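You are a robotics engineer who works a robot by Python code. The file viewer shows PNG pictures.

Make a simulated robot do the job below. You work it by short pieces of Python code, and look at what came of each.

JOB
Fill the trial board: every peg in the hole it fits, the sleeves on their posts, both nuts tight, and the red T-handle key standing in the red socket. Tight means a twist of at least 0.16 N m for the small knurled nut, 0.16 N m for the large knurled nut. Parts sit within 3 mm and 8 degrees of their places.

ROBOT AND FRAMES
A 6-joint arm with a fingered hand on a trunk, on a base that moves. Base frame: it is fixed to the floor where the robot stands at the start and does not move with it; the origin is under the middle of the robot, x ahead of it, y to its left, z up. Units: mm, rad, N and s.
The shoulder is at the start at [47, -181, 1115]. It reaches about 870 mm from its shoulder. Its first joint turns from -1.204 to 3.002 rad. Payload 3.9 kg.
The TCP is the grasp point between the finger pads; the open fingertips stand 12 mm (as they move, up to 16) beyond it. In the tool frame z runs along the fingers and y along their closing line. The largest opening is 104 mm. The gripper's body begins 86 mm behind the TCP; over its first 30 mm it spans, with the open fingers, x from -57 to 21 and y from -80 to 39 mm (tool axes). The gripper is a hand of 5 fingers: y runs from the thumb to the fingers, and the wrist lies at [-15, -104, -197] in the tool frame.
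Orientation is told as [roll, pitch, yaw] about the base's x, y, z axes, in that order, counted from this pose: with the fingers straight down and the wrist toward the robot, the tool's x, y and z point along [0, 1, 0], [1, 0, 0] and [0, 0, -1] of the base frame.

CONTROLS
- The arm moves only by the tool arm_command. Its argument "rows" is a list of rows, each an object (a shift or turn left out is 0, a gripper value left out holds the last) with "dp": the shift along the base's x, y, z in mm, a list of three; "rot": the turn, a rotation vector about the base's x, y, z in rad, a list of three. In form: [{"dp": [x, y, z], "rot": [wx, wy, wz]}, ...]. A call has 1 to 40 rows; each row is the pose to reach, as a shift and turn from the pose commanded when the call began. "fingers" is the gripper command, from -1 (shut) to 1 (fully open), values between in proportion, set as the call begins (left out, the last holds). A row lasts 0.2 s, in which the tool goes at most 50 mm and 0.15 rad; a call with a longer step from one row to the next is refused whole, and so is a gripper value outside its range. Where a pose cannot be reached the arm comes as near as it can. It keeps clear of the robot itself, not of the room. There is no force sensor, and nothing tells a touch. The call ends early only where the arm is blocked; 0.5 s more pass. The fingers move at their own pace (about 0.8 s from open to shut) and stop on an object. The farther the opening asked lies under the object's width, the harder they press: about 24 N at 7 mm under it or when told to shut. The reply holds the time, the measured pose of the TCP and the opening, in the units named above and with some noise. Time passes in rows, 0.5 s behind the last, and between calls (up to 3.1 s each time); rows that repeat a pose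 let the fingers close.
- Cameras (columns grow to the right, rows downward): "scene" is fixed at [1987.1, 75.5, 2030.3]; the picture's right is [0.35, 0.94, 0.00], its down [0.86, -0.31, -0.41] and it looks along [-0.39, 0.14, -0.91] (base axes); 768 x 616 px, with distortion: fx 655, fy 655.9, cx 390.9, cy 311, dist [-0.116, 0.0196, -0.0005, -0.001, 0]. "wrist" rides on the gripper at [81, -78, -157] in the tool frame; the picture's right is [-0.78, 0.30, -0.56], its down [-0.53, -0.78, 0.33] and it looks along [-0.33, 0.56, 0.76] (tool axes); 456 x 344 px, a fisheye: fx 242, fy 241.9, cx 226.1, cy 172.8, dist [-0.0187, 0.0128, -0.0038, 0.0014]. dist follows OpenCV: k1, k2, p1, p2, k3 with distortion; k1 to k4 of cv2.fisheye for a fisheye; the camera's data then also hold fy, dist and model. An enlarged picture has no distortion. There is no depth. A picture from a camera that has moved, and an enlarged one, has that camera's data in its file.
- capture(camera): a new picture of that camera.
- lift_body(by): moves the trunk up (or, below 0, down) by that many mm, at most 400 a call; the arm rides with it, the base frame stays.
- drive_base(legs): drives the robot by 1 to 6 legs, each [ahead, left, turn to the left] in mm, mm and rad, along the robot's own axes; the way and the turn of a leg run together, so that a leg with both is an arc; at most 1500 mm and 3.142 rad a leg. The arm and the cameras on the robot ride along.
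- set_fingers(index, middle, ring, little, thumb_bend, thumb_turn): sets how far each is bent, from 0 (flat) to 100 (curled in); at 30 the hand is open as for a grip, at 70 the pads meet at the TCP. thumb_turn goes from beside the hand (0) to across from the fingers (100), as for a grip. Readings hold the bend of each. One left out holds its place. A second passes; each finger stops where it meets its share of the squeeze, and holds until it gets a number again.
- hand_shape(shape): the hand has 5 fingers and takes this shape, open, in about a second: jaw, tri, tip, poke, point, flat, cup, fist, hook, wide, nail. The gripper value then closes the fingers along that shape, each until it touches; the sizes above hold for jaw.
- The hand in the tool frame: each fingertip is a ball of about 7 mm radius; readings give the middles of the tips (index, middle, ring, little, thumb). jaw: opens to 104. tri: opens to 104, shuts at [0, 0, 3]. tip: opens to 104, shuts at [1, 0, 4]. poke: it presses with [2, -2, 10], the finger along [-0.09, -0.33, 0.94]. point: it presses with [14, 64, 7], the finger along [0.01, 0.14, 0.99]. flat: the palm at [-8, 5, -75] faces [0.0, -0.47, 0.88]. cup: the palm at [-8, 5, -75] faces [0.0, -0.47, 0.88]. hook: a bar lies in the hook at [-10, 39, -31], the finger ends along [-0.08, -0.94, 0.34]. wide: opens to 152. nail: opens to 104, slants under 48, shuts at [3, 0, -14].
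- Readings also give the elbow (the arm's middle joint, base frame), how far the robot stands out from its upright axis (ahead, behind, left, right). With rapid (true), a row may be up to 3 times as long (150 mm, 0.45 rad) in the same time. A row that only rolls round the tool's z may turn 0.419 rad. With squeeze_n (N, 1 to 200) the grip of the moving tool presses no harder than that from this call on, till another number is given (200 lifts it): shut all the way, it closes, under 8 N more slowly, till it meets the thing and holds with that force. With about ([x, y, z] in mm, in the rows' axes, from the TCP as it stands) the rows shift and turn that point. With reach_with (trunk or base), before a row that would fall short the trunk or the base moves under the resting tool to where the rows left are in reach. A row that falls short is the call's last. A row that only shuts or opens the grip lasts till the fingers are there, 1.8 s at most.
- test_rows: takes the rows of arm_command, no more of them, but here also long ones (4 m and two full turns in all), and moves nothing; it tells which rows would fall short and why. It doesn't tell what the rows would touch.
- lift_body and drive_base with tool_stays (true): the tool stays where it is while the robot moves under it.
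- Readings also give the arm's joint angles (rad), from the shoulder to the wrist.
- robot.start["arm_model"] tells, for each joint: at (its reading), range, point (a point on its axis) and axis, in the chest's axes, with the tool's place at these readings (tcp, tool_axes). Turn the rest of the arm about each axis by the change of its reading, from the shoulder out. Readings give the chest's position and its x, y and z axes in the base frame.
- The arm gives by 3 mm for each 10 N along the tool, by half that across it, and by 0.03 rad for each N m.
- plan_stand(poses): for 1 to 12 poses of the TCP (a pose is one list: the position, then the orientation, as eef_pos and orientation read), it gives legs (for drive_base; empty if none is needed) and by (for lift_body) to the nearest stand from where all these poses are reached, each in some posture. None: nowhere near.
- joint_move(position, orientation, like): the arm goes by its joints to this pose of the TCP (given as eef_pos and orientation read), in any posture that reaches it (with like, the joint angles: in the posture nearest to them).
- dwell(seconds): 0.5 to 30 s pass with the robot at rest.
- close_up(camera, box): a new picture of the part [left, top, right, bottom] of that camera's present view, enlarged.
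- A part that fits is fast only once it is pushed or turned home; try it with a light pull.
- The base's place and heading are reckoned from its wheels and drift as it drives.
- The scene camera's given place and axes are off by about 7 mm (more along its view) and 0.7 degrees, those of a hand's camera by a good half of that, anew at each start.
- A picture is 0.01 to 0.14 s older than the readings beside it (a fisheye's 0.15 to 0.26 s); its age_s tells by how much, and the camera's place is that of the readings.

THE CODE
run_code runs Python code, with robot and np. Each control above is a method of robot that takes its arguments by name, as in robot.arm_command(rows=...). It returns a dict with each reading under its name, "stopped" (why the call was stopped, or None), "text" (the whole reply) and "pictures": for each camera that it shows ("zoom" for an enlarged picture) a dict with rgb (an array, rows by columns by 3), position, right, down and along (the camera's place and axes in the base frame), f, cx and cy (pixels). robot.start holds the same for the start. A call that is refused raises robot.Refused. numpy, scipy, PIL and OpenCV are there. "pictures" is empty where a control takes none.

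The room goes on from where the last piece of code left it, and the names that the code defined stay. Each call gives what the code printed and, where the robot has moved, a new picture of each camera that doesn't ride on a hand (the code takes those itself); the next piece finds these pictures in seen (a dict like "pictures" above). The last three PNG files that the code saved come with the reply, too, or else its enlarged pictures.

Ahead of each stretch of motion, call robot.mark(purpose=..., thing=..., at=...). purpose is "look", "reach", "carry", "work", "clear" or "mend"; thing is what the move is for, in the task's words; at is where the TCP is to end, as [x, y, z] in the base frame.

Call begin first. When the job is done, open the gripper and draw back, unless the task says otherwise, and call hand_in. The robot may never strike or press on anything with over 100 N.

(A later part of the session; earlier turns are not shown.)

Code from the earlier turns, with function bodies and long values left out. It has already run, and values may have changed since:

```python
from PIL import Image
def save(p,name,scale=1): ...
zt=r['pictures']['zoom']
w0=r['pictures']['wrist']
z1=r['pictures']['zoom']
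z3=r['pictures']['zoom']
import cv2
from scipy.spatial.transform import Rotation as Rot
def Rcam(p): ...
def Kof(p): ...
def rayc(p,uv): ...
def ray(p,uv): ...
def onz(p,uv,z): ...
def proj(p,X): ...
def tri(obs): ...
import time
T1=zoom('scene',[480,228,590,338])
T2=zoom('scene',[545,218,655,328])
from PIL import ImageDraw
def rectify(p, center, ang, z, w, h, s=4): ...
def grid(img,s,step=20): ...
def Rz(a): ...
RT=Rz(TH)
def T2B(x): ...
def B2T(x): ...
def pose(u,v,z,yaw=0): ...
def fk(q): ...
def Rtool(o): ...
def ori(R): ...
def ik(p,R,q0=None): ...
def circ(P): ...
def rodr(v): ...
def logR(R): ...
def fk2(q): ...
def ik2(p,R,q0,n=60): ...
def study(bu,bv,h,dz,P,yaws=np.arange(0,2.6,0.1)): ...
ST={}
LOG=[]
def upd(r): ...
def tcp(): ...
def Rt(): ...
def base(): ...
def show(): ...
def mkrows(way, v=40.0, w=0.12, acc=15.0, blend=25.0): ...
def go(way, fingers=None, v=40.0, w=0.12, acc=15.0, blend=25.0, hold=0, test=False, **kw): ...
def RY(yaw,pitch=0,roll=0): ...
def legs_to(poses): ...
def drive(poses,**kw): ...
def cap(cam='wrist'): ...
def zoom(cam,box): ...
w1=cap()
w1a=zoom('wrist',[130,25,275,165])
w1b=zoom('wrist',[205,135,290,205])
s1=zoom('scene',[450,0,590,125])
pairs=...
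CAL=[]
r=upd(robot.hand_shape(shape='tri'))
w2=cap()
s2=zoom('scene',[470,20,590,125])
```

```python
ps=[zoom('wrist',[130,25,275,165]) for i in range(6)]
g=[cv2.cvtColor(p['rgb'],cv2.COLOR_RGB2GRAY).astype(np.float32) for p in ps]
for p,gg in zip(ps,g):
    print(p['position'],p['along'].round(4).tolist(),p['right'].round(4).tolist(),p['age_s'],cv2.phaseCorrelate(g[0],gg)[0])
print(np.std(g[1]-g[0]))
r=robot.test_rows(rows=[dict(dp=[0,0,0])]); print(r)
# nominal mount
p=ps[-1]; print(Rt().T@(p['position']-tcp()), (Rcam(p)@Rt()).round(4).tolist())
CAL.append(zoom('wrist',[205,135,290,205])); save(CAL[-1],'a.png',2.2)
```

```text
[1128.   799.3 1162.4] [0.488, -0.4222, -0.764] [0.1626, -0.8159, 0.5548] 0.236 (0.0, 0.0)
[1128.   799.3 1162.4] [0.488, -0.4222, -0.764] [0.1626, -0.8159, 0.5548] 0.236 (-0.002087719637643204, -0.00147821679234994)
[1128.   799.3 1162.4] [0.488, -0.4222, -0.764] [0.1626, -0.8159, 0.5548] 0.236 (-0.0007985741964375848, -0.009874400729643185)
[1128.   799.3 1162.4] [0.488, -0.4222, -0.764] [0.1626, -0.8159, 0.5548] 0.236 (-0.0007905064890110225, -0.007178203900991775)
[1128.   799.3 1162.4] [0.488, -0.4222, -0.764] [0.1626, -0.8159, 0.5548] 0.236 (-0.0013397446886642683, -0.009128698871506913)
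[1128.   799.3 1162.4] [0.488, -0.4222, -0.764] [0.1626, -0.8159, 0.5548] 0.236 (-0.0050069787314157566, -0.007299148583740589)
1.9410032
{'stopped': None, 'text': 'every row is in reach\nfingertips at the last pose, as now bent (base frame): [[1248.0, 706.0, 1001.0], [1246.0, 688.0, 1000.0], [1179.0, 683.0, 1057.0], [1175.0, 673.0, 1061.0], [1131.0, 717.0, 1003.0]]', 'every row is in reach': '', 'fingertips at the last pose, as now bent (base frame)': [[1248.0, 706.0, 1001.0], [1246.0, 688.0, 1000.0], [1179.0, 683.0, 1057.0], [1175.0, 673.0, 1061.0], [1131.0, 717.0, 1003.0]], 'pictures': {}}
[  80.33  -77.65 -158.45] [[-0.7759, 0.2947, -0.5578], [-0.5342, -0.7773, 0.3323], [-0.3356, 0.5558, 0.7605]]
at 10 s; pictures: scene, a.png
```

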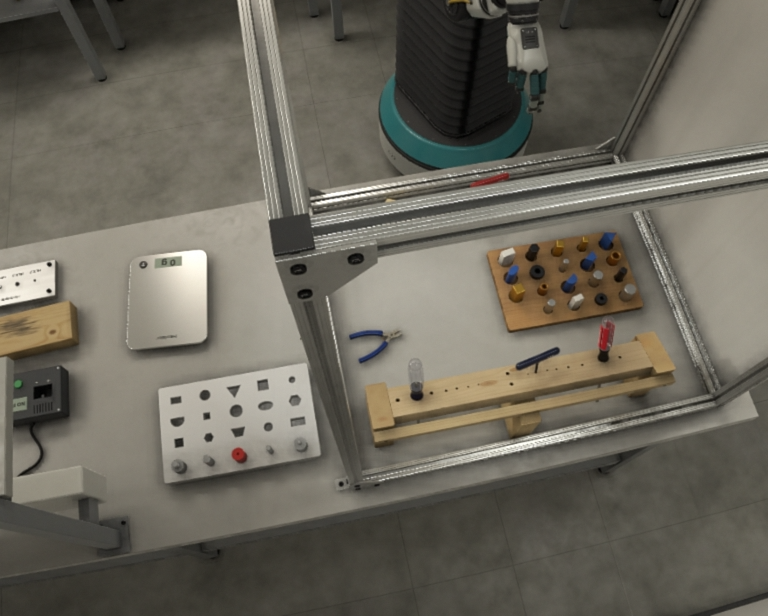

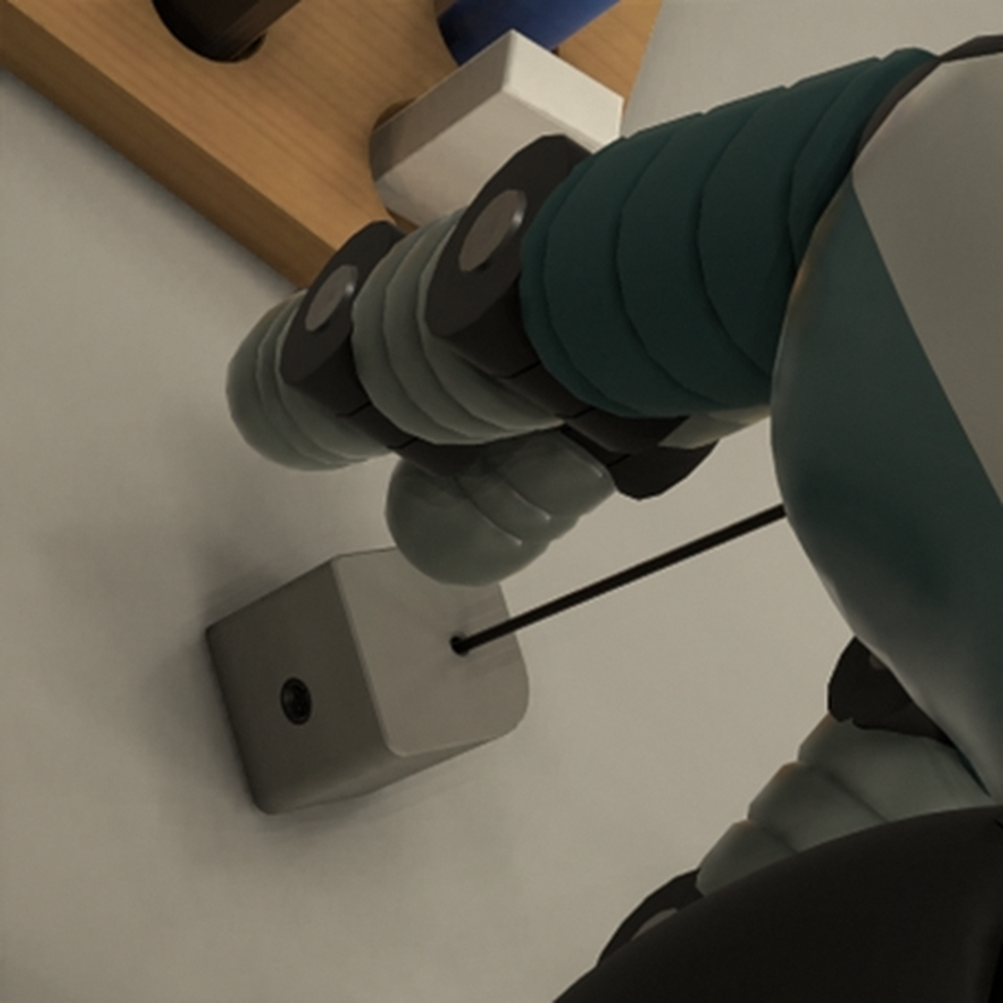

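```python
def tiles(cam,box,size,ov=0.12):
    # cover box with square enlarged pictures of about that size (px of the plain picture)
    W,H=(456,344) if cam=='wrist' else (768,616)
    l,t,r,b=max(0,box[0]),max(0,box[1]),min(W,box[2]),min(H,box[3])
    sx,sy=(size,size) if cam=='wrist' else (size,size*0.8)
    nx=max(1,int(np.ceil((r-l-sx)/(sx*(1-ov))-1e-6))+1); ny=max(1,int(np.ceil((b-t-sy)/(sy*(1-ov))-1e-6))+1)
    xs=np.linspace(l,r-sx,nx) if nx>1 else [(l+r-sx)/2]; ys=np.linspace(t,b-sy,ny) if ny>1 else [(t+b-sy)/2]
    out=[]
    for y in ys:
        for x in xs:
            x=np.clip(x,0,W-sx); y=np.clip(y,0,H-sy); out.append(zoom(cam,[x,y,x+sx,y+sy]))
    return out
t0=time.time()
VIEWS=[]
VIEWS.append(dict(stand=0,obj='tray',pics=tiles('wrist',[132,30,275,160],80),wide=ps[-1]))
print(time.time()-t0,len(VIEWS[0]['pics']),[p['f'] for p in VIEWS[0]['pics']])
print(Rcam(w1b)@Rcam(ps[-1]).T, proj(CAL[-1],onz(w1b,np.array((440,624))/2.2,815))*2.2)
robot.mark(purpose='reach',thing='pegs on the tray',at=[float(a) for a in T2B([1346,957,1004])])
r=drive([(690,1050,0.4)]); show()
w3=cap(); save(w3,'a.png',2.5)
s3=zoom('scene',[440,60,700,270]); save(s3,'b.png',1.3)
```

```text
2.4154765605926514 4 [1004.8, 1085.1, 1209.8, 1273.9]
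[[ 1. -0.  0.]
 [ 0.  1.  0.]
 [-0. -0.  1.]] [429.42 611.23]
t 13.3 tcpT [1345.73  964.96 1004.9 ] oriT [0.0, 0.006, 0.002] open 101.8 base [ 689.02 1049.69    0.41] elbowT [1030.29  923.72  973.2 ] q [0.789, 0.211, 0.0, 1.74, -0.03, -1.859, 0.295]
at 13 s; pictures: scene, a.png, b.png
```

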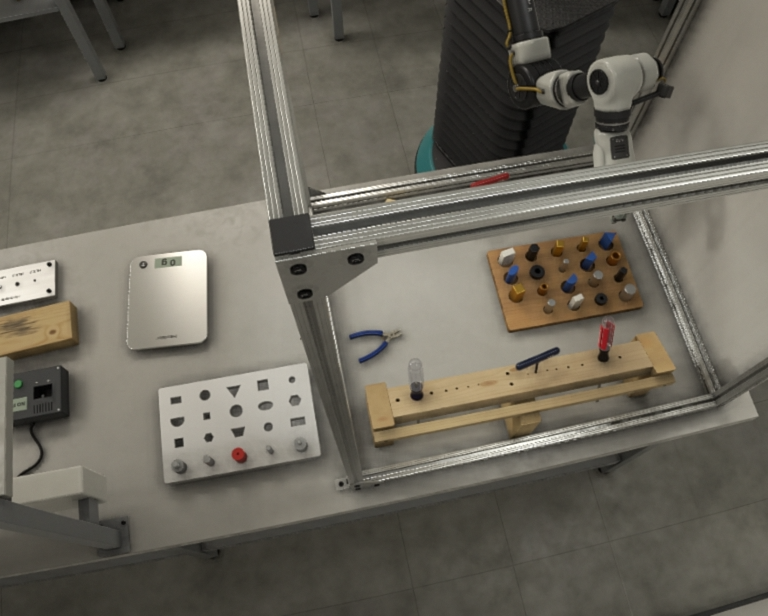

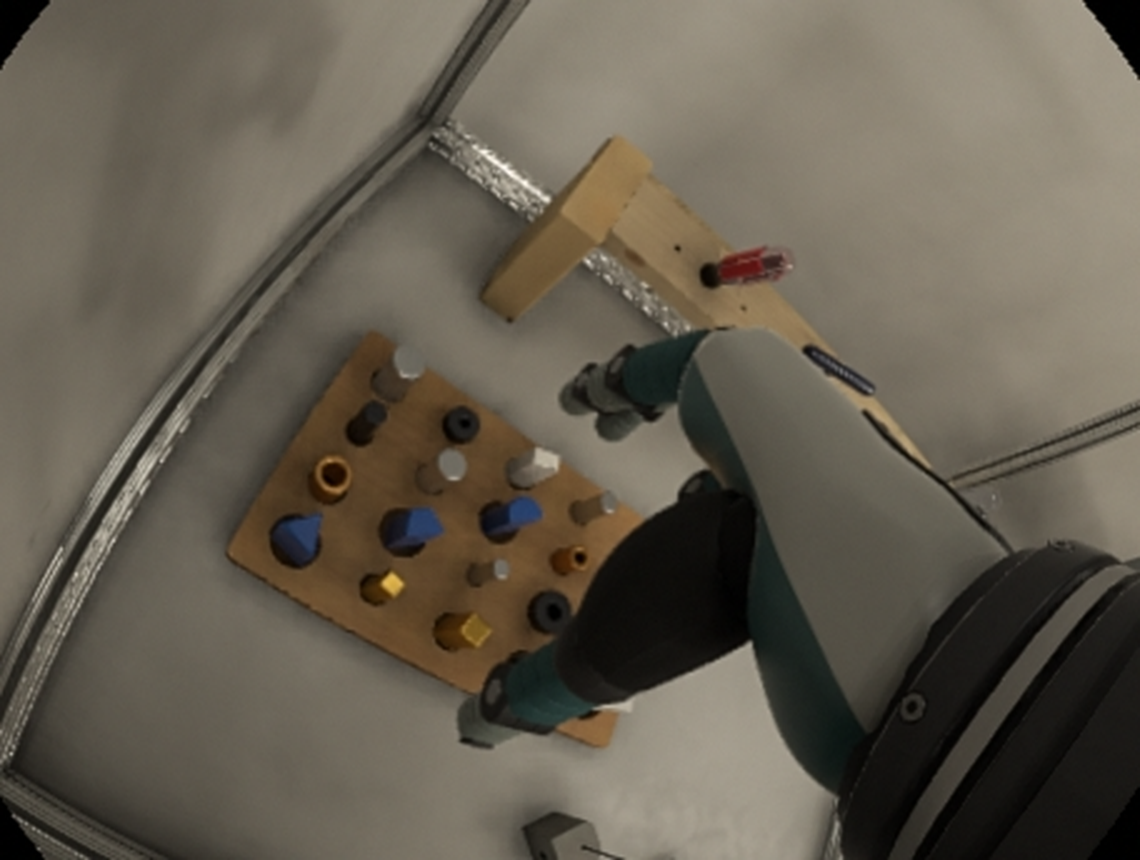

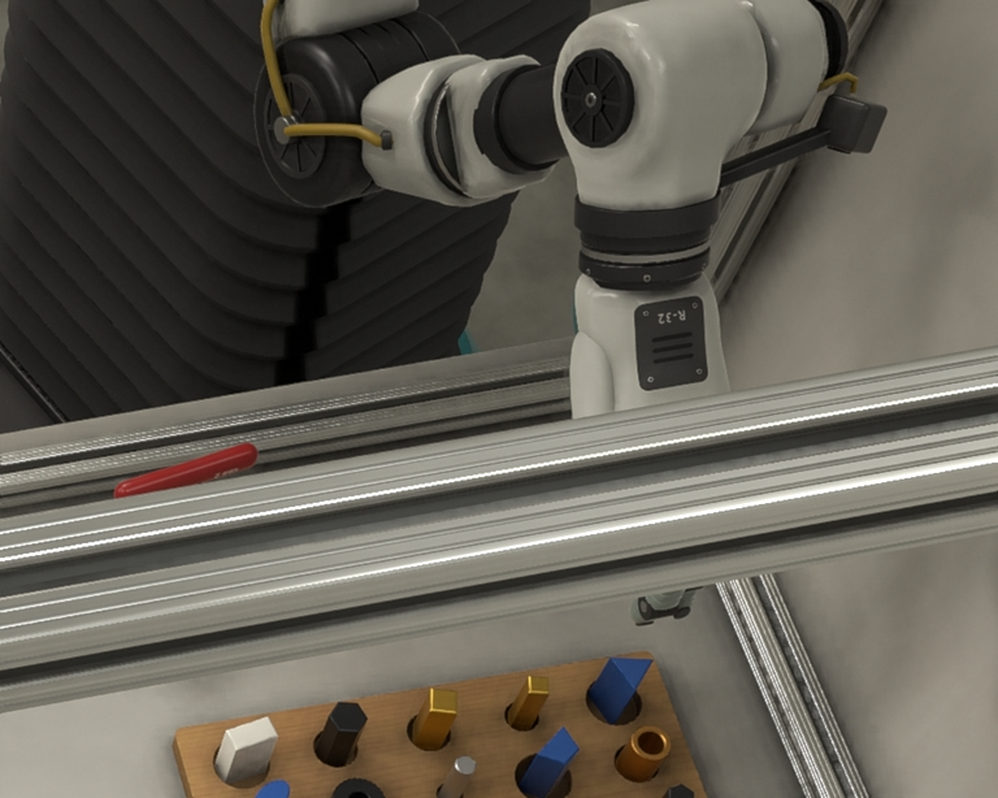

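```python
a=zoom('wrist',[90,130,210,250])
r=upd(robot.dwell(seconds=0.5)); show()
b_=zoom('wrist',[90,130,210,250])
G=lambda p: cv2.cvtColor(p['rgb'],cv2.COLOR_RGB2GRAY).astype(np.float32)
X=onz(a,(228,228),800)
print(cv2.phaseCorrelate(G(a),G(b_))[0], proj(b_,X)-228, a['position'],b_['position'],logR(Rcam(a)@Rcam(b_).T).round(4).tolist())
VIEWS.append(dict(stand=1,obj='tray',pics=tiles('wrist',[88,128,260,302],70),wide=zoom('wrist',[80,120,270,310])))
save(VIEWS[-1]['wide'],'a.png',2.4)
save(b_,'b.png',2.4)
kz=zoom('wrist',[190,284,270,344]); save(kz,'c.png',1.5)
```

```text
t 13.8 tcpT [1345.95  964.89 1004.6 ] oriT [0.0, 0.006, 0.002] open 101.8 base [ 689.02 1049.69    0.41] elbowT [1030.29  923.72  973.2 ] q [0.789, 0.211, 0.0, 1.738, -0.03, -1.859, 0.295]
(0.0024730830708676876, -0.6559495886889692) [-0.12  0.17] [1417.7  834.2 1162.9] [1418.1  834.2 1162.6] [-0.0004, -0.0, -0.0002]
at 14 s; pictures: scene, a.png, b.png, c.png
```

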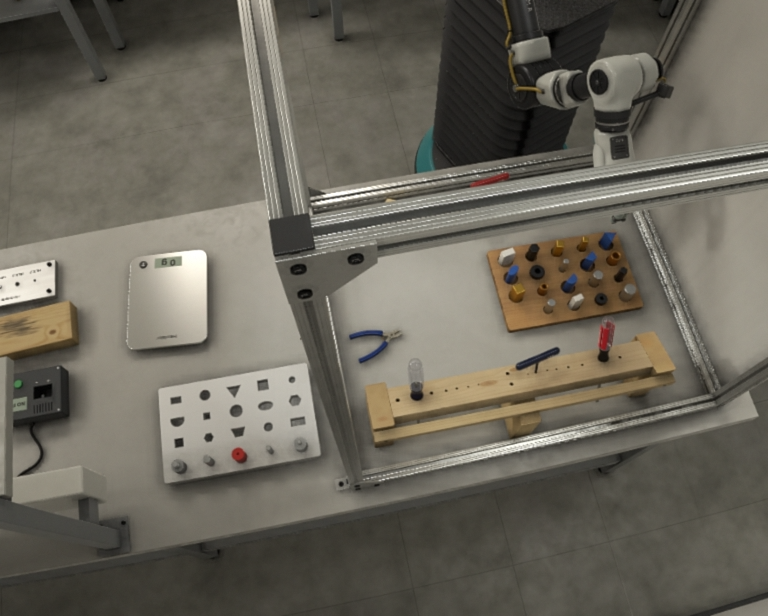

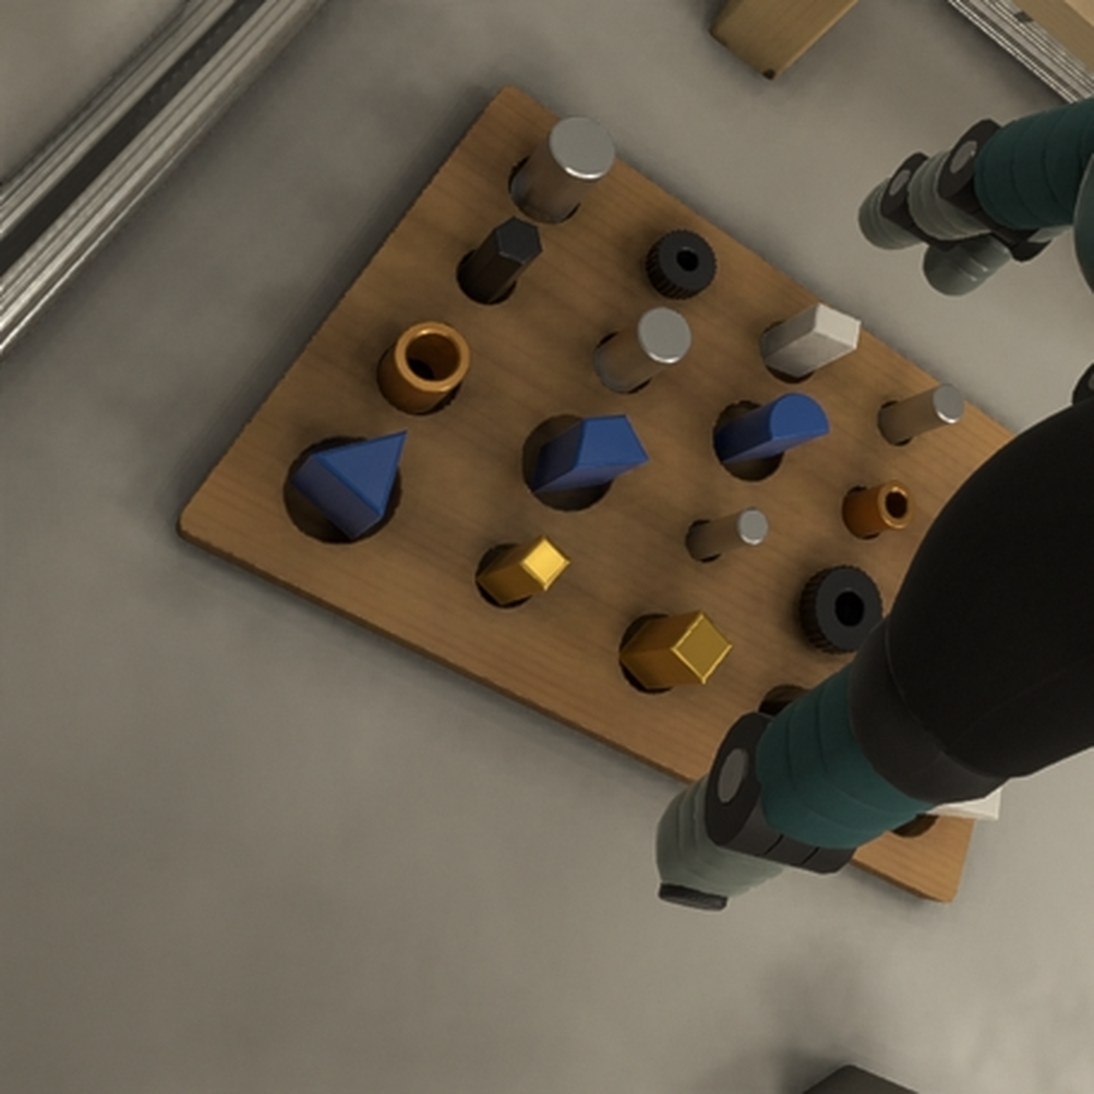

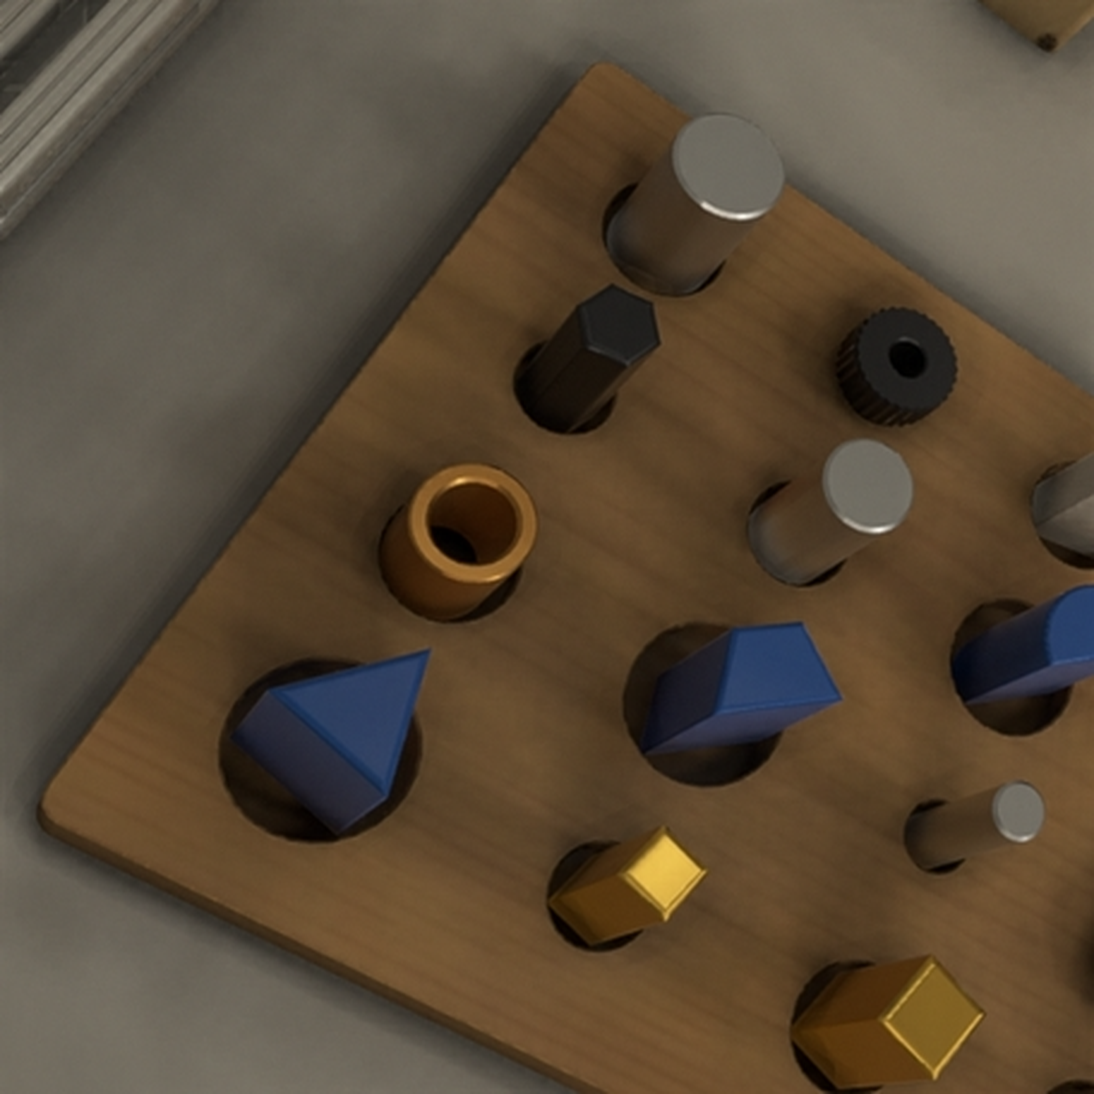

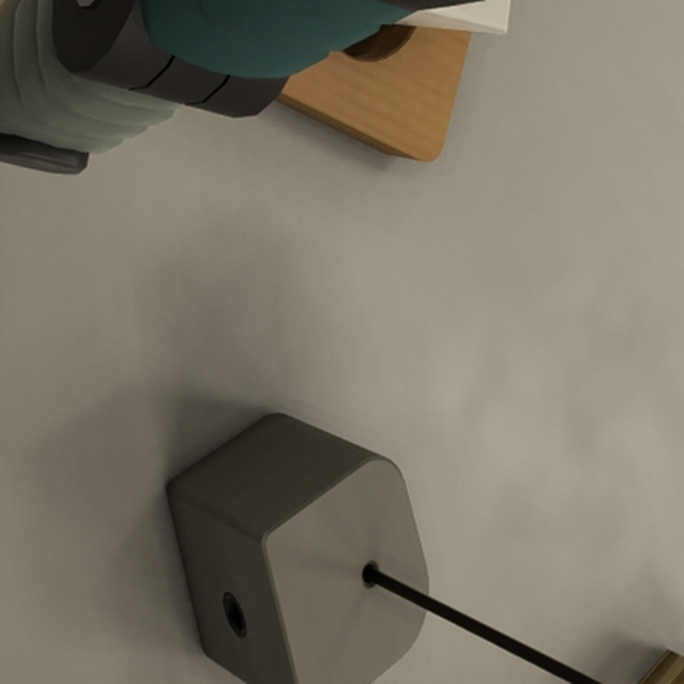

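```python
from scipy.ndimage import map_coordinates
# ---------- shapes (x forward, y left, counter-clockwise) ----------
def poly(kind,d,n=48):
    t=np.arange(n)*2*np.pi/n
    if kind=='round': return np.c_[np.cos(t),np.sin(t)]*d[0]/2
    if kind=='ell': return np.c_[np.cos(t)*d[0]/2,np.sin(t)*d[1]/2]
    if kind=='sq': d=(d[0],d[0]); kind='rect'
    if kind=='rect': return np.array([[1,-1],[1,1],[-1,1],[-1,-1.]])*[d[0]/2,d[1]/2]
    if kind=='hex':
        t=np.pi/6+np.arange(6)*np.pi/3; return np.c_[np.cos(t),np.sin(t)]*d[0]/np.sqrt(3)
    if kind=='tri':
        t=np.arange(3)*2*np.pi/3; return np.c_[np.cos(t),np.sin(t)]*d[0]/np.sqrt(3)
    if kind=='trap': return np.array([[d[0]/2,-d[2]/2],[d[0]/2,d[2]/2],[-d[0]/2,d[1]/2],[-d[0]/2,-d[1]/2]])
    if kind=='D':
        h,R=d[0],d[1]/2; c=h/2-R; a=np.arccos(np.clip((-h/2-c)/R,-1,1)); t=np.linspace(-a,a,33)
        return np.c_[c+R*np.cos(t),R*np.sin(t)]
def samp(P,k):
    # k samples on every side of a polygon with few sides, else the middles of the sides
    Q=np.roll(P,-1,0)
    if len(P)<=6: f=np.linspace(0.17,0.83,k); X=(P[:,None]*(1-f)[None,:,None]+Q[:,None]*f[None,:,None]).reshape(-1,2); T=np.repeat(Q-P,k,0)
    elif len(P)==33:
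        f=np.linspace(0.1,0.9,10)[:,None]; X=np.r_[P[1:-1],P[-1]*(1-f)+P[0]*f]; T=np.r_[P[2:]-P[:-2],np.repeat([P[0]-P[-1]],10,0)]
    else: X=P; T=Q-np.roll(P,1,0)
    return X,T/np.linalg.norm(T,axis=1)[:,None]
def R2(a): return np.array([[np.cos(a),-np.sin(a)],[np.sin(a),np.cos(a)]])
def z3(X,z): return np.c_[X,np.full(len(X),z,float)]
def hid_prism(C,X,P,z0,z1,eps=0.3):
    # is the way from X to C blocked by the convex prism
    E=np.roll(P,-1,0)-P; N=np.c_[E[:,1],-E[:,0]]; N/=np.linalg.norm(N,axis=1)[:,None]
    Nn=np.r_[z3(N,0),[[0,0,1],[0,0,-1]]]; dd=np.r_[(N*P).sum(1),z1,-z0]-eps
    D=C-X; a=X@Nn.T-dd; b=D@Nn.T
    with np.errstate(divide='ignore',invalid='ignore'): t=-a/b
    t0=np.max(np.where(b<0,t,0),1); t1=np.min(np.where(b>0,t,1),1)
    return (np.maximum(t0,0)<np.minimum(t1,1))&~((np.abs(b)<1e-12)&(a>0)).any(1)
def hid_caps(C,X,caps):
    h=np.zeros(len(X),bool); D=X-C; L=np.linalg.norm(D,axis=1); D=D/L[:,None]
    for a,b,r in caps:
        for f in np.linspace(0,1,max(2,int(np.linalg.norm(np.array(a)-b)/4))):
            s=np.array(a)*(1-f)+np.array(b)*f-C; t=D@s
            h|=(s@s-t*t<r*r)&(t<L+r*0.3)
    return h
def handcaps(st):
    F=np.array(st['fingertips']); caps=[]
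    for i,mx in ((0,13),(1,-10)):
        f=F[i]
        if f[2]>-35:
            pip=np.array([(f[0]+mx)/2,41+0.3*f[1],-36]); caps+=[(f,(f+pip)/2+[0,3,3],9.5),((f+pip)/2+[0,3,3],pip,12),(pip,(mx,24,-76),14)]
    caps+=[((-25,-6,-53),(-28,30,-30),14),((-28,30,-30),(-30,25,-76),14)]
    f=F[4]; ip=np.array([0,-27+0.62*f[1],-22.])
    caps+=[(f,ip,11.5),(ip,(0,ip[1]*0.6-20,-48),14),((0,ip[1]*0.6-20,-48),(-3,-45,-85),22),((-8,18,-88),(-12,-45,-130),34),((-12,-45,-130),(-15,-100,-190),45)]
    return caps
# nominal mount from all readings
ps_=[w0,w1,w2,w3,a,b_]; 
w0['st']=LOG[0]
Ms=[];Ts=[]
for p in ps_:
    Rr=Rtool(p['st']['orientation']); Ms.append(Rcam(p)@Rr); Ts.append(Rr.T@(p['position']-p['st']['eef_pos']))
print(np.array(Ts)); print(np.array(Ms).reshape(-1,9).round(4).tolist())
MR=Rot.from_matrix(np.array(Ms)).mean().as_matrix(); MT=np.mean(Ts,0)
HE=np.zeros(6)  # correction of the mount: turn (camera axes), shift (tool axes)
def toolpose(p):
    R=Rcam(p).T@MR; return p['position']-R@MT,R
def campose(p,he=None):
    he=HE if he is None else he
    t,R=toolpose(p); return t+R@(MT+he[3:]), rodr(he[:3])@MR@R.T
def pin(p,C,Rc,X):
    c=(X-C)@Rc.T; return c[:,:2]/c[:,2:]*p['f']+[p['cx'],p['cy']]
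def prep(p):
    if 'img' not in p: p['img']=cv2.GaussianBlur(np.sqrt(p['rgb'].astype(np.float32)+4),(0,0),0.8)
    return p['img']
def search(pics,C,Rc,X,T,rng,thr=0.25,pol=None):
    # finds the edge beside every model point; gives index, unit-plane point, normal, strength, f
    c=(X-C)@Rc.T; x=c[:,:2]/c[:,2:]; c2=(X+0.1*T-C)@Rc.T; t=c2[:,:2]/c2[:,2:]-x
    t/=np.linalg.norm(t,axis=1)[:,None]+1e-12; n=np.c_[t[:,1],-t[:,0]]
    mg=np.array([np.minimum(np.minimum(*(x*p['f']+[p['cx'],p['cy']]).T),np.minimum(*(np.array(p['rgb'].shape[1::-1])-1-(x*p['f']+[p['cx'],p['cy']])).T)) for p in pics])
    fs=np.array([p['f'] for p in pics]); need=rng*fs[:,None]/c[None,:,2]+4
    best=np.where(mg>need,fs[:,None]+mg,-1).argmax(0); out=[]
    for k,p in enumerate(pics):
        I=np.where((best==k)&(mg[k]>need[k])&(c[:,2]>0))[0]
        if not len(I): continue
        img=prep(p); uv=x[I]*p['f']+[p['cx'],p['cy']]; rp=max(2.,rng*p['f']/np.median(c[I,2])); s=np.arange(-np.ceil(rp)-1.5,np.ceil(rp)+1.6,0.5)
        prof=0
        for o in (-1.5,0,1.5):
            q=(uv[:,None]+s[None,:,None]*n[I][:,None]+o*t[I][:,None]).astype(np.float32)
            prof=prof+cv2.remap(img,q[...,0],q[...,1],cv2.INTER_LINEAR,borderMode=cv2.BORDER_REPLICATE)/3
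        d=(prof[:,2:]-prof[:,:-2]); g=np.linalg.norm(d,axis=2)/np.sqrt(3); ss=s[1:-1]
        if pol is not None:
            sg=np.sign(d.sum(2))*pol[I][:,None]; g=np.where(sg<0,0,g)
        pk=np.zeros_like(g,bool); pk[:,1:-1]=(g[:,1:-1]>=g[:,2:])&(g[:,1:-1]>g[:,:-2])
        sc=np.where(pk,g*np.exp(-0.5*(ss/(rp*0.8))**2),0); j=sc.argmax(1); ii=np.arange(len(I)); j=np.clip(j,1,len(ss)-2)
        g0,g1,g2=g[ii,j-1],g[ii,j],g[ii,j+1]; off=0.5*(g0-g2)/np.minimum(g0-2*g1+g2,-1e-6)
        ok=(sc[ii,j]>0)&(g1>thr); e=ss[j]+0.5*np.clip(off,-1,1)
        out.append(np.c_[I,x[I]+e[:,None]*n[I]/p['f'],n[I],g1,c[I,2]][ok])
    return np.concatenate(out) if out else np.zeros((0,7))
def resid(M,C,Rc,X):
    c=(X[M[:,0].astype(int)]-C)@Rc.T; return ((c[:,:2]/c[:,2:]-M[:,1:3])*M[:,3:5]).sum(1)*M[:,6]
def overlay(p,C,Rc,X,M=None,scale=2.4,name='a.png',extra=None):
    im=Image.fromarray(p['rgb']).resize((int(p['rgb'].shape[1]*scale),int(p['rgb'].shape[0]*scale)),Image.BICUBIC); d=ImageDraw.Draw(im)
    for u,v in (pin(p,C,Rc,X)+0.5)*scale-0.5: d.ellipse([u-1,v-1,u+1,v+1],fill=(0,255,0))
    if M is not None:
        for u,v in (M[:,1:3]*p['f']+[p['cx'],p['cy']]+0.5)*scale-0.5: d.point([(u,v),(u+1,v),(u,v+1)],fill=(255,0,0))
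    if extra is not None:
        for u,v in (pin(p,C,Rc,extra)+0.5)*scale-0.5: d.ellipse([u-1,v-1,u+1,v+1],fill=(255,255,0))
    if name: im.save(name)
    return im
# ---------- tray ----------
# name: row, col, kind, dims, yaw, top height, pocket radius
PARTS={'tri':(0,0,'tri',[26.],-0.25,37,16.5),'sq12':(0,1,'sq',[12.],-0.2,37,10.3),'sq16':(0,2,'sq',[16.],-0.27,37,13),'hex20':(0,3,'hex',[19.5],-0.15,37,13.2),'rectL':(0,4,'rect',[14.,27.],0.2,37,16.7),
'slL':(1,0,'round',[23.],0,25,13.5),'trap':(1,1,'trap',[16.,26.,14.],0.63,37,16.7),'r12':(1,2,'round',[12.],0,37,8),'nutL':(1,3,'round',[32.],0,13,0),'ell':(1,4,'ell',[16.,28.],0.7,37,15.7),
'hex15':(2,0,'hex',[15.],0.2,37,10.5),'r20':(2,1,'round',[20.],0,37,12),'D':(2,2,'D',[16.,26.],0.68,37,15.7),'slS':(2,3,'round',[17.5],0,25,10.7),'sq20':(2,4,'sq',[20.],0.23,37,15.7),
'r24':(3,0,'round',[24.],0,37,14),'nutS':(3,1,'round',[25.],0,12,0),'rectS':(3,2,'rect',[12.,20.],0.22,37,13.7),'r16':(3,3,'round',[16.],0,37,9.7)}
PARTS={k:dict(row=v[0],col=v[1],kind=v[2],dims=np.array(v[3]),yaw=v[4],h=float(v[5]),pr=float(v[6]),off=np.zeros(2),where='tray') for k,v in PARTS.items()}
TR=dict(L=190.,W=300.,pa=43.,pb=58.,o=np.zeros(2))
def pocket(k): q=PARTS[k]; return np.array([(q['row']-1.5)*TR['pa'],(2-q['col'])*TR['pb']])+TR['o']
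def pegpoly(k): q=PARTS[k]; return poly(q['kind'],q['dims'])@R2(q['yaw']).T+pocket(k)+q['off']
def traymodel(tops=True):
    X=[];T=[];L=[]
    x,t=samp(poly('rect',[TR['L'],TR['W']]),1)
    P=poly('rect',[TR['L'],TR['W']])
    for i in range(4):
        f=np.linspace(0.05,0.95,50)[:,None]; A,B=P[i],P[(i+1)%4]; X.append(z3(A*(1-f)+B*f,0)); T.append(z3(np.repeat([(B-A)/np.linalg.norm(B-A)],50,0),0)); L+=['edge%d'%i]*50
    for k,q in PARTS.items():
        if q['pr']>0:
            x,t=samp(poly('round',[2*q['pr']]),1); X.append(z3(x+pocket(k),0)); T.append(z3(t,0)); L+=['p_'+k]*len(x)
        if tops and q['where']=='tray':
            x,t=samp(pegpoly(k),7); X.append(z3(x,q['h'])); T.append(z3(t,0)); L+=['t_'+k]*len(x)
    return np.concatenate(X),np.concatenate(T),np.array(L)
def trayvis(C,X,L):
    h=np.zeros(len(X),bool)
    for k,q in PARTS.items():
        if q['where']=='tray': h|=hid_prism(C,X,pegpoly(k),-5,q['h'],-0.8)&(L!='t_'+k)
    return ~h
def handvis(p,X,he=None):
    t,R=toolpose(p); C,_=campose(p,he); return ~hid_caps(R.T@(C-t),(X-t)@R,handcaps(p['st']))
def pnp(X,uv,p):
    ok,rv,tv=cv2.solvePnP(np.array(X,float),np.array(uv,float),Kof(p),None,flags=cv2.SOLVEPNP_SQPNP)
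    rv,tv=cv2.solvePnPRefineLM(np.array(X,float),np.array(uv,float),Kof(p),None,rv,tv)
    Rc=rodr(rv.ravel()); return -Rc.T@tv.ravel(),Rc
top=lambda k: np.r_[pocket(k),PARTS[k]['h']]
cn=lambda a,b:[a*93.5,b*148.5,0]
V0,V1=VIEWS
V0['cam']=pnp([top('r24'),top('r20'),top('r16'),top('r12'),top('slL'),top('slS'),top('sq20'),cn(-1,1),cn(1,1),cn(1,-1)],np.array([(449,197),(531,368),(797,515),(617,543),(324,336),(748,597),(878,670),(112,428),(363,178),(910,660)])/2.2+[4,4],V0['wide'])
V1['cam']=pnp([top('r24'),top('r20'),top('r16'),top('r12'),top('slL'),top('slS'),top('sq16'),cn(-1,1),cn(1,1),cn(-1,-1)],np.array([(582,147),(665,335),(948,404),(753,525),(432,358),(896,505),(701,648),(180,523),(510,86),(948,902)])/2.4,V1['wide'])
VS=dict(stand=-1,obj='tray',pics=[T1,T2],wide=zt,scene=True)
VS['cam']=pnp([top('r24'),top('r20'),top('r16'),top('r12'),top('slL'),top('slS'),top('sq20'),cn(-1,1),cn(1,1),cn(1,-1),cn(-1,-1)],[(663,347),(521,286),(316,405),(380,230),(599,202),(285,337),(176,345),(600,96),(720,420),(135,523),(42,186)],zt)
X,T,L=traymodel()
for V,nm in ((V0,'a.png'),(V1,'b.png'),(VS,'c.png')):
    C,Rc=V['cam']; print(C); vis=trayvis(C,X,L)
    if not V.get('scene'):
        Cw,Rw=campose(V['wide']); vis&=handvis(V['wide'],(X-C)@Rc.T@Rw+Cw)
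    overlay(V['wide'],C,Rc,X[vis],name=nm,scale=1.5 if V.get('scene') else 2.4)
```

```text
[[  82.86  -76.11 -156.77]
 [  82.82  -77.82 -157.31]
 [  80.33  -77.65 -158.45]
 [  82.07  -77.73 -157.54]
 [  82.07  -77.73 -157.54]
 [  82.2   -77.55 -157.54]]
[[-0.7771, 0.2955, -0.5557, -0.5335, -0.7778, 0.3323, -0.334, 0.5547, 0.762], [-0.7766, 0.2969, -0.5557, -0.5354, -0.7759, 0.3337, -0.3321, 0.5566, 0.7615], [-0.7759, 0.2947, -0.5578, -0.5342, -0.7773, 0.3323, -0.3356, 0.5558, 0.7605], [-0.7778, 0.2939, -0.5556, -0.5325, -0.7777, 0.3341, -0.3339, 0.5557, 0.7614], [-0.7778, 0.2939, -0.5556, -0.5325, -0.7777, 0.3341, -0.3339, 0.5557, 0.7614], [-0.7777, 0.2941, -0.5557, -0.5325, -0.7779, 0.3336, -0.3341, 0.5554, 0.7615]]
[-427.35   51.3   365.68]
[-146.5   136.44  370.31]
[ 538.7  -482.58 1251.51]
at 14 s; pictures: a.png, b.png, c.png
```

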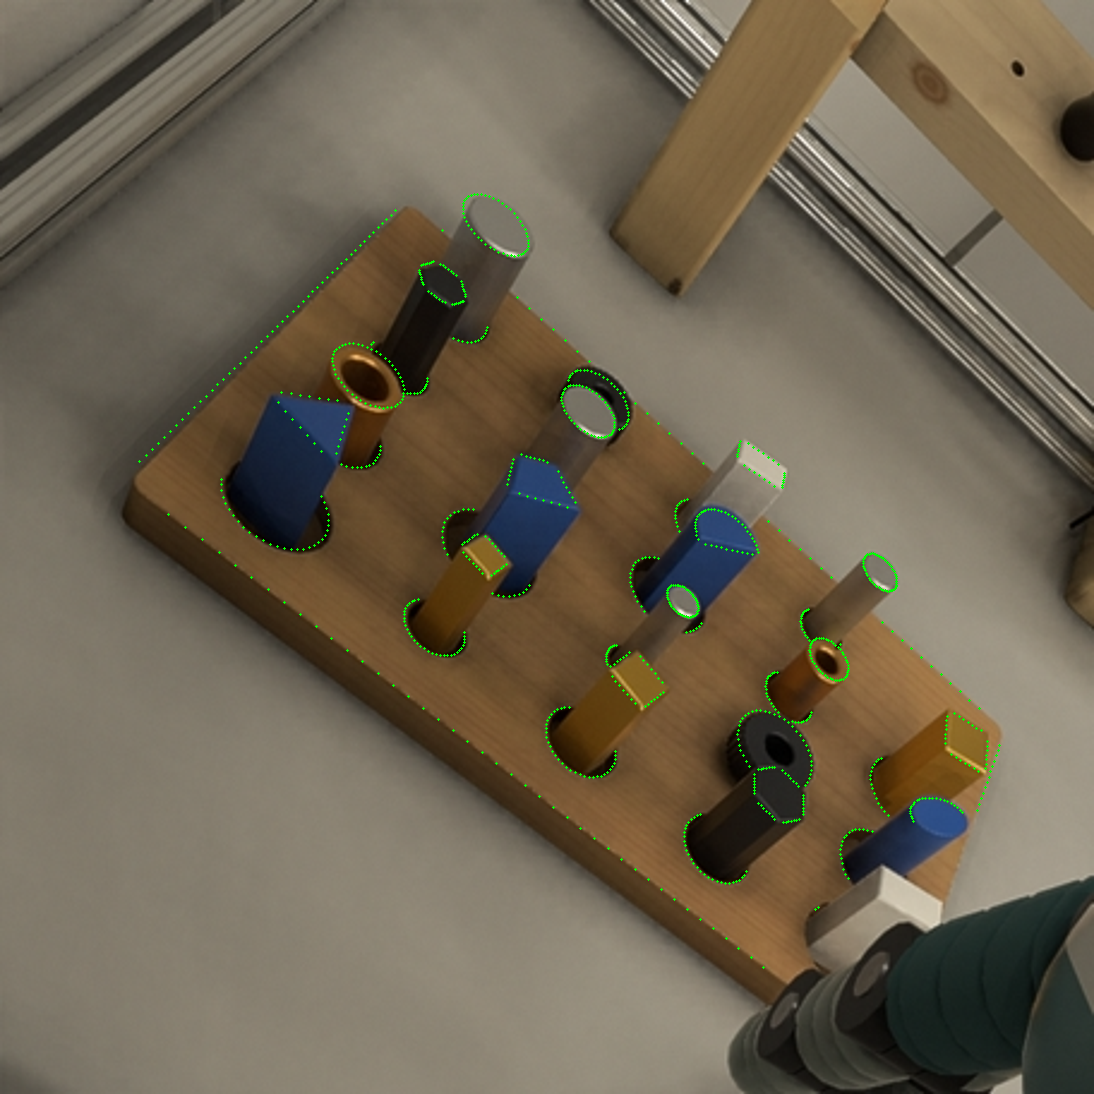

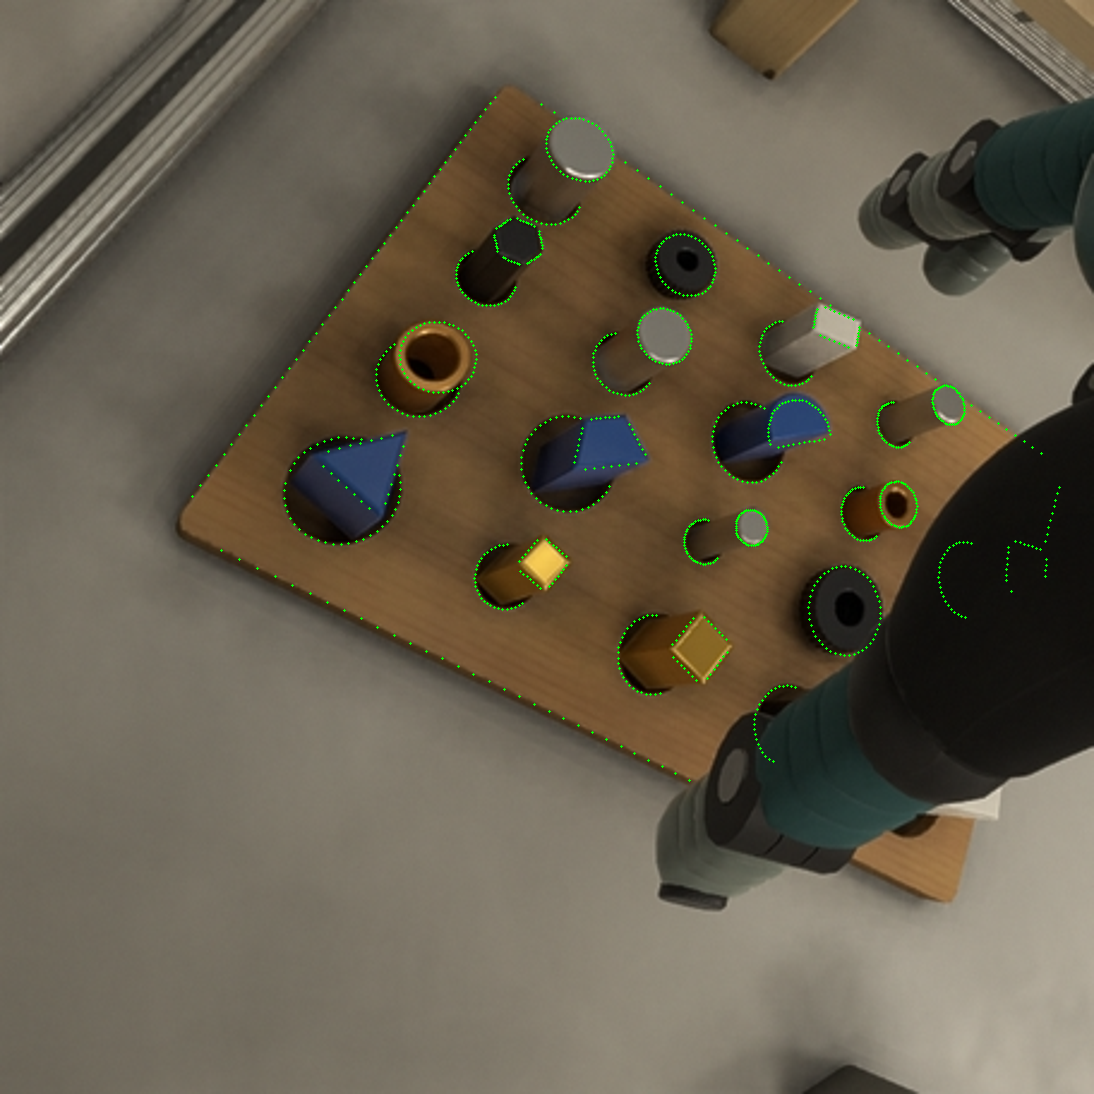

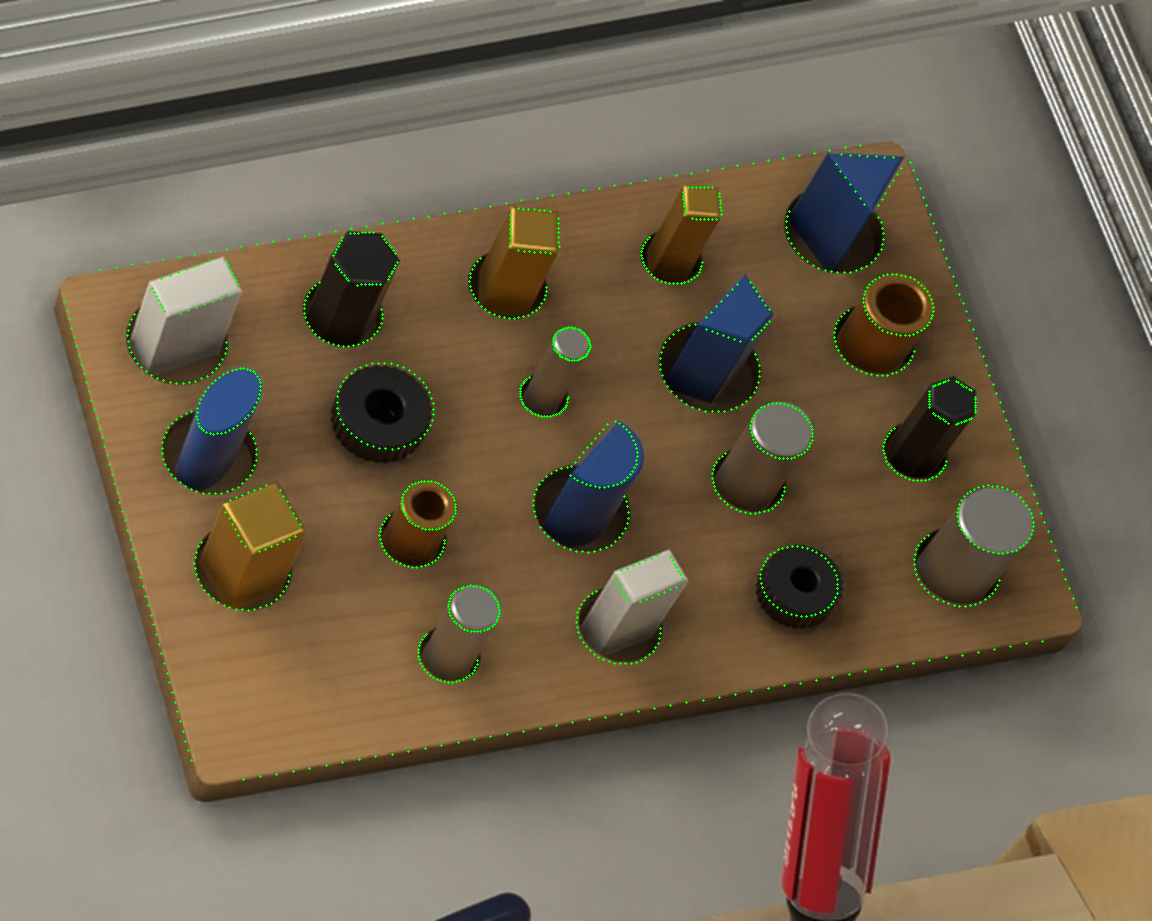

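```python
_hc=handcaps
def handcaps(st):
    f=np.array(st['fingertips'])[4]; ip=-27+0.62*f[1]
    return _hc(st)+[((0,ip*0.6-14,-52),(-3,-28,-72),23)]
def cam_from(x,cam0):
    C0,R0_=cam0; Rc=rodr(x[:3])@R0_
    piv=cam0[2] if len(cam0)>2 else np.zeros(3)
    # turn about the object's origin
    c0=-R0_@C0; return -Rc.T@(c0+x[3:]),Rc
def viewvis(V,X,vis):
    C,Rc=V['cam']
    if V.get('scene'): return vis
    p=V['pics'][0]; Cw,Rw=campose(p); return vis&handvis(p,(X-C)@Rc.T@Rw+Cw)
def getpar():
    x=[TR['L'],TR['W'],TR['pa'],*TR['o']]
    for k,q in PARTS.items(): x+=[*q['dims'],q['yaw']*10,q['h'],q['pr'],*q['off']]
    return np.array(x)
def setpar(x):
    TR['L'],TR['W'],TR['pa']=x[:3]; TR['o']=np.array(x[3:5]); i=5
    for k,q in PARTS.items():
        n=len(q['dims']); q['dims']=np.array(x[i:i+n]); i+=n; q['yaw']=x[i]/10; q['h']=x[i+1]
        if q['pr']>0: q['pr']=x[i+2]
        q['off']=np.array(x[i+3:i+5]); i+=5
def gn(f,x0,steps,scale,it=4,prior=None):
    x=x0.copy()
    for _ in range(it):
        r=f(x); J=np.array([(f(x+np.eye(len(x))[i]*steps[i])-r)/steps[i] for i in range(len(x))]).T
        dx=np.zeros(len(x))
        for _2 in range(6):
            w=1/(1+((r+J@dx)/scale)**2)/scale**2
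            H=(J*w[:,None]).T@J; g=(J*w[:,None]).T@r
            if prior is not None: H=H+np.diag(1/prior**2); g=g+(x-x0)/prior**2
            dx=-np.linalg.solve(H+1e-9*np.eye(len(x)),g)
        x=x+dx
    return x,f(x),H
def tray_ba(views,rng,scale):
    X,T,L=traymodel(); Ms=[]
    for V in views:
        C,Rc=V['cam']; I=np.where(viewvis(V,X,trayvis(C,X,L)))[0]
        M=search(V['pics'],C,Rc,X[I],T[I],rng,thr=0.12); M[:,0]=I[M[:,0].astype(int)]; Ms.append(M); V['M']=M
    p0=getpar(); n=len(p0)
    def f(x):
        setpar(x[:n]); X,_,_=traymodel()
        return np.concatenate([resid(M,*cam_from(x[n+6*i:n+6*i+6],V['cam']),X) for i,(V,M) in enumerate(zip(views,Ms))])
    x,r,H=gn(f,np.r_[p0,np.zeros(6*len(views))],np.r_[np.full(n,0.01),np.tile([1e-5]*3+[0.01]*3,len(views))],scale,2,np.r_[np.full(n,1.),np.tile([.05]*3+[20]*3,len(views))])
    setpar(x[:n])
    for i,V in enumerate(views): V['cam']=cam_from(x[n+6*i:n+6*i+6],V['cam'])
    print(len(r),np.median(np.abs(r)))
for rng,sc in ((2.2,0.6),(1.6,0.4),(1.0,0.25),(0.8,0.2)): tray_ba([V0,V1,VS],rng,sc)
print(TR)
for k,q in PARTS.items(): print(k,q['dims'],'yaw %.3f h %.1f pr %.2f'%(q['yaw'],q['h'],q['pr']),q['off'])
def objpose(V,he=None):
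    C,Rc=V['cam']; Cw,Rw=campose(V['pics'][0],he); Ro=Rw.T@Rc; return Cw-Ro@C,Ro
for V in (V0,V1):
    t,Ro=objpose(V); print(B2T(t),Rot.from_matrix(RT.T@Ro).as_euler('xyz').round(4).tolist())
C,Rc=VS['cam']; Ro=Rcam(zt).T@Rc; print('scene',B2T(zt['position']-Ro@C),Rot.from_matrix(RT.T@Ro).as_euler('xyz').round(4).tolist())
X,T,L=traymodel()
overlay(V1['pics'][1],*V1['cam'],X[V1['M'][:,0].astype(int)],V1['M'],name='a.png')
overlay(V1['pics'][4],*V1['cam'],X[V1['M'][:,0].astype(int)],V1['M'],name='b.png')
```

```text
3720 0.11570796870119798
3742 0.11044258299030298
3733 0.1009431194283031
3729 0.09451120314780456
{'L': np.float64(189.82677438317916), 'W': np.float64(299.9470709090512), 'pa': np.float64(43.00903012847238), 'pb': 58.0, 'o': array([0.04, 0.2 ])}
tri [25.58] yaw -0.239 h 37.7 pr 16.78 [-0.04 -0.19]
sq12 [11.3] yaw -0.240 h 37.8 pr 10.25 [-0.04  0.05]
sq16 [15.33] yaw -0.290 h 37.9 pr 13.06 [0.07 0.06]
hex20 [19.38] yaw -0.240 h 37.7 pr 13.28 [ 0.08 -0.16]
rectL [13.84 26.53] yaw 0.186 h 37.1 pr 17.09 [-0.11  0.07]
slL [22.74] yaw -0.004 h 23.6 pr 13.27 [-0.52  1.16]
trap [16.04 25.46 13.51] yaw 0.629 h 37.6 pr 17.01 [-0.11 -0.09]
r12 [11.79] yaw 0.002 h 37.2 pr 7.80 [ 0.01 -0.05]
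nutL [29.97] yaw 0.006 h 14.3 pr 0.00 [ 0.6  -0.69]
ell [15.92 27.35] yaw 0.648 h 37.7 pr 15.76 [ 0.16 -0.03]
hex15 [14.5] yaw 0.168 h 37.4 pr 10.35 [-0.21  0.05]
r20 [19.88] yaw 0.003 h 37.3 pr 11.91 [-0.07  0.01]
D [16.05 25.44] yaw 0.645 h 37.6 pr 15.78 [1.46 1.15]
slS [17.91] yaw -0.001 h 23.7 pr 10.75 [-0.46  0.04]
sq20 [18.95] yaw 0.239 h 37.3 pr 15.97 [ 0.08 -0.29]
r24 [23.86] yaw 0.001 h 37.3 pr 13.92 [ 1.31 -0.79]
nutS [24.27] yaw 0.001 h 14.2 pr 0.00 [0.94 0.28]
rectS [12.01 19.79] yaw 0.209 h 37.6 pr 13.48 [-0.15  0.04]
r16 [15.92] yaw 0.004 h 37.3 pr 9.81 [0.18 0.03]
[1416.25  904.64  794.54] [0.0034, -0.0039, -0.023]
[1416.07  909.28  793.42] [0.0026, -0.0029, -0.0217]
scene [1396.31  876.87  789.77] [-0.0031, 0.0095, -0.0072]
at 14 s; pictures: a.png, b.png
```

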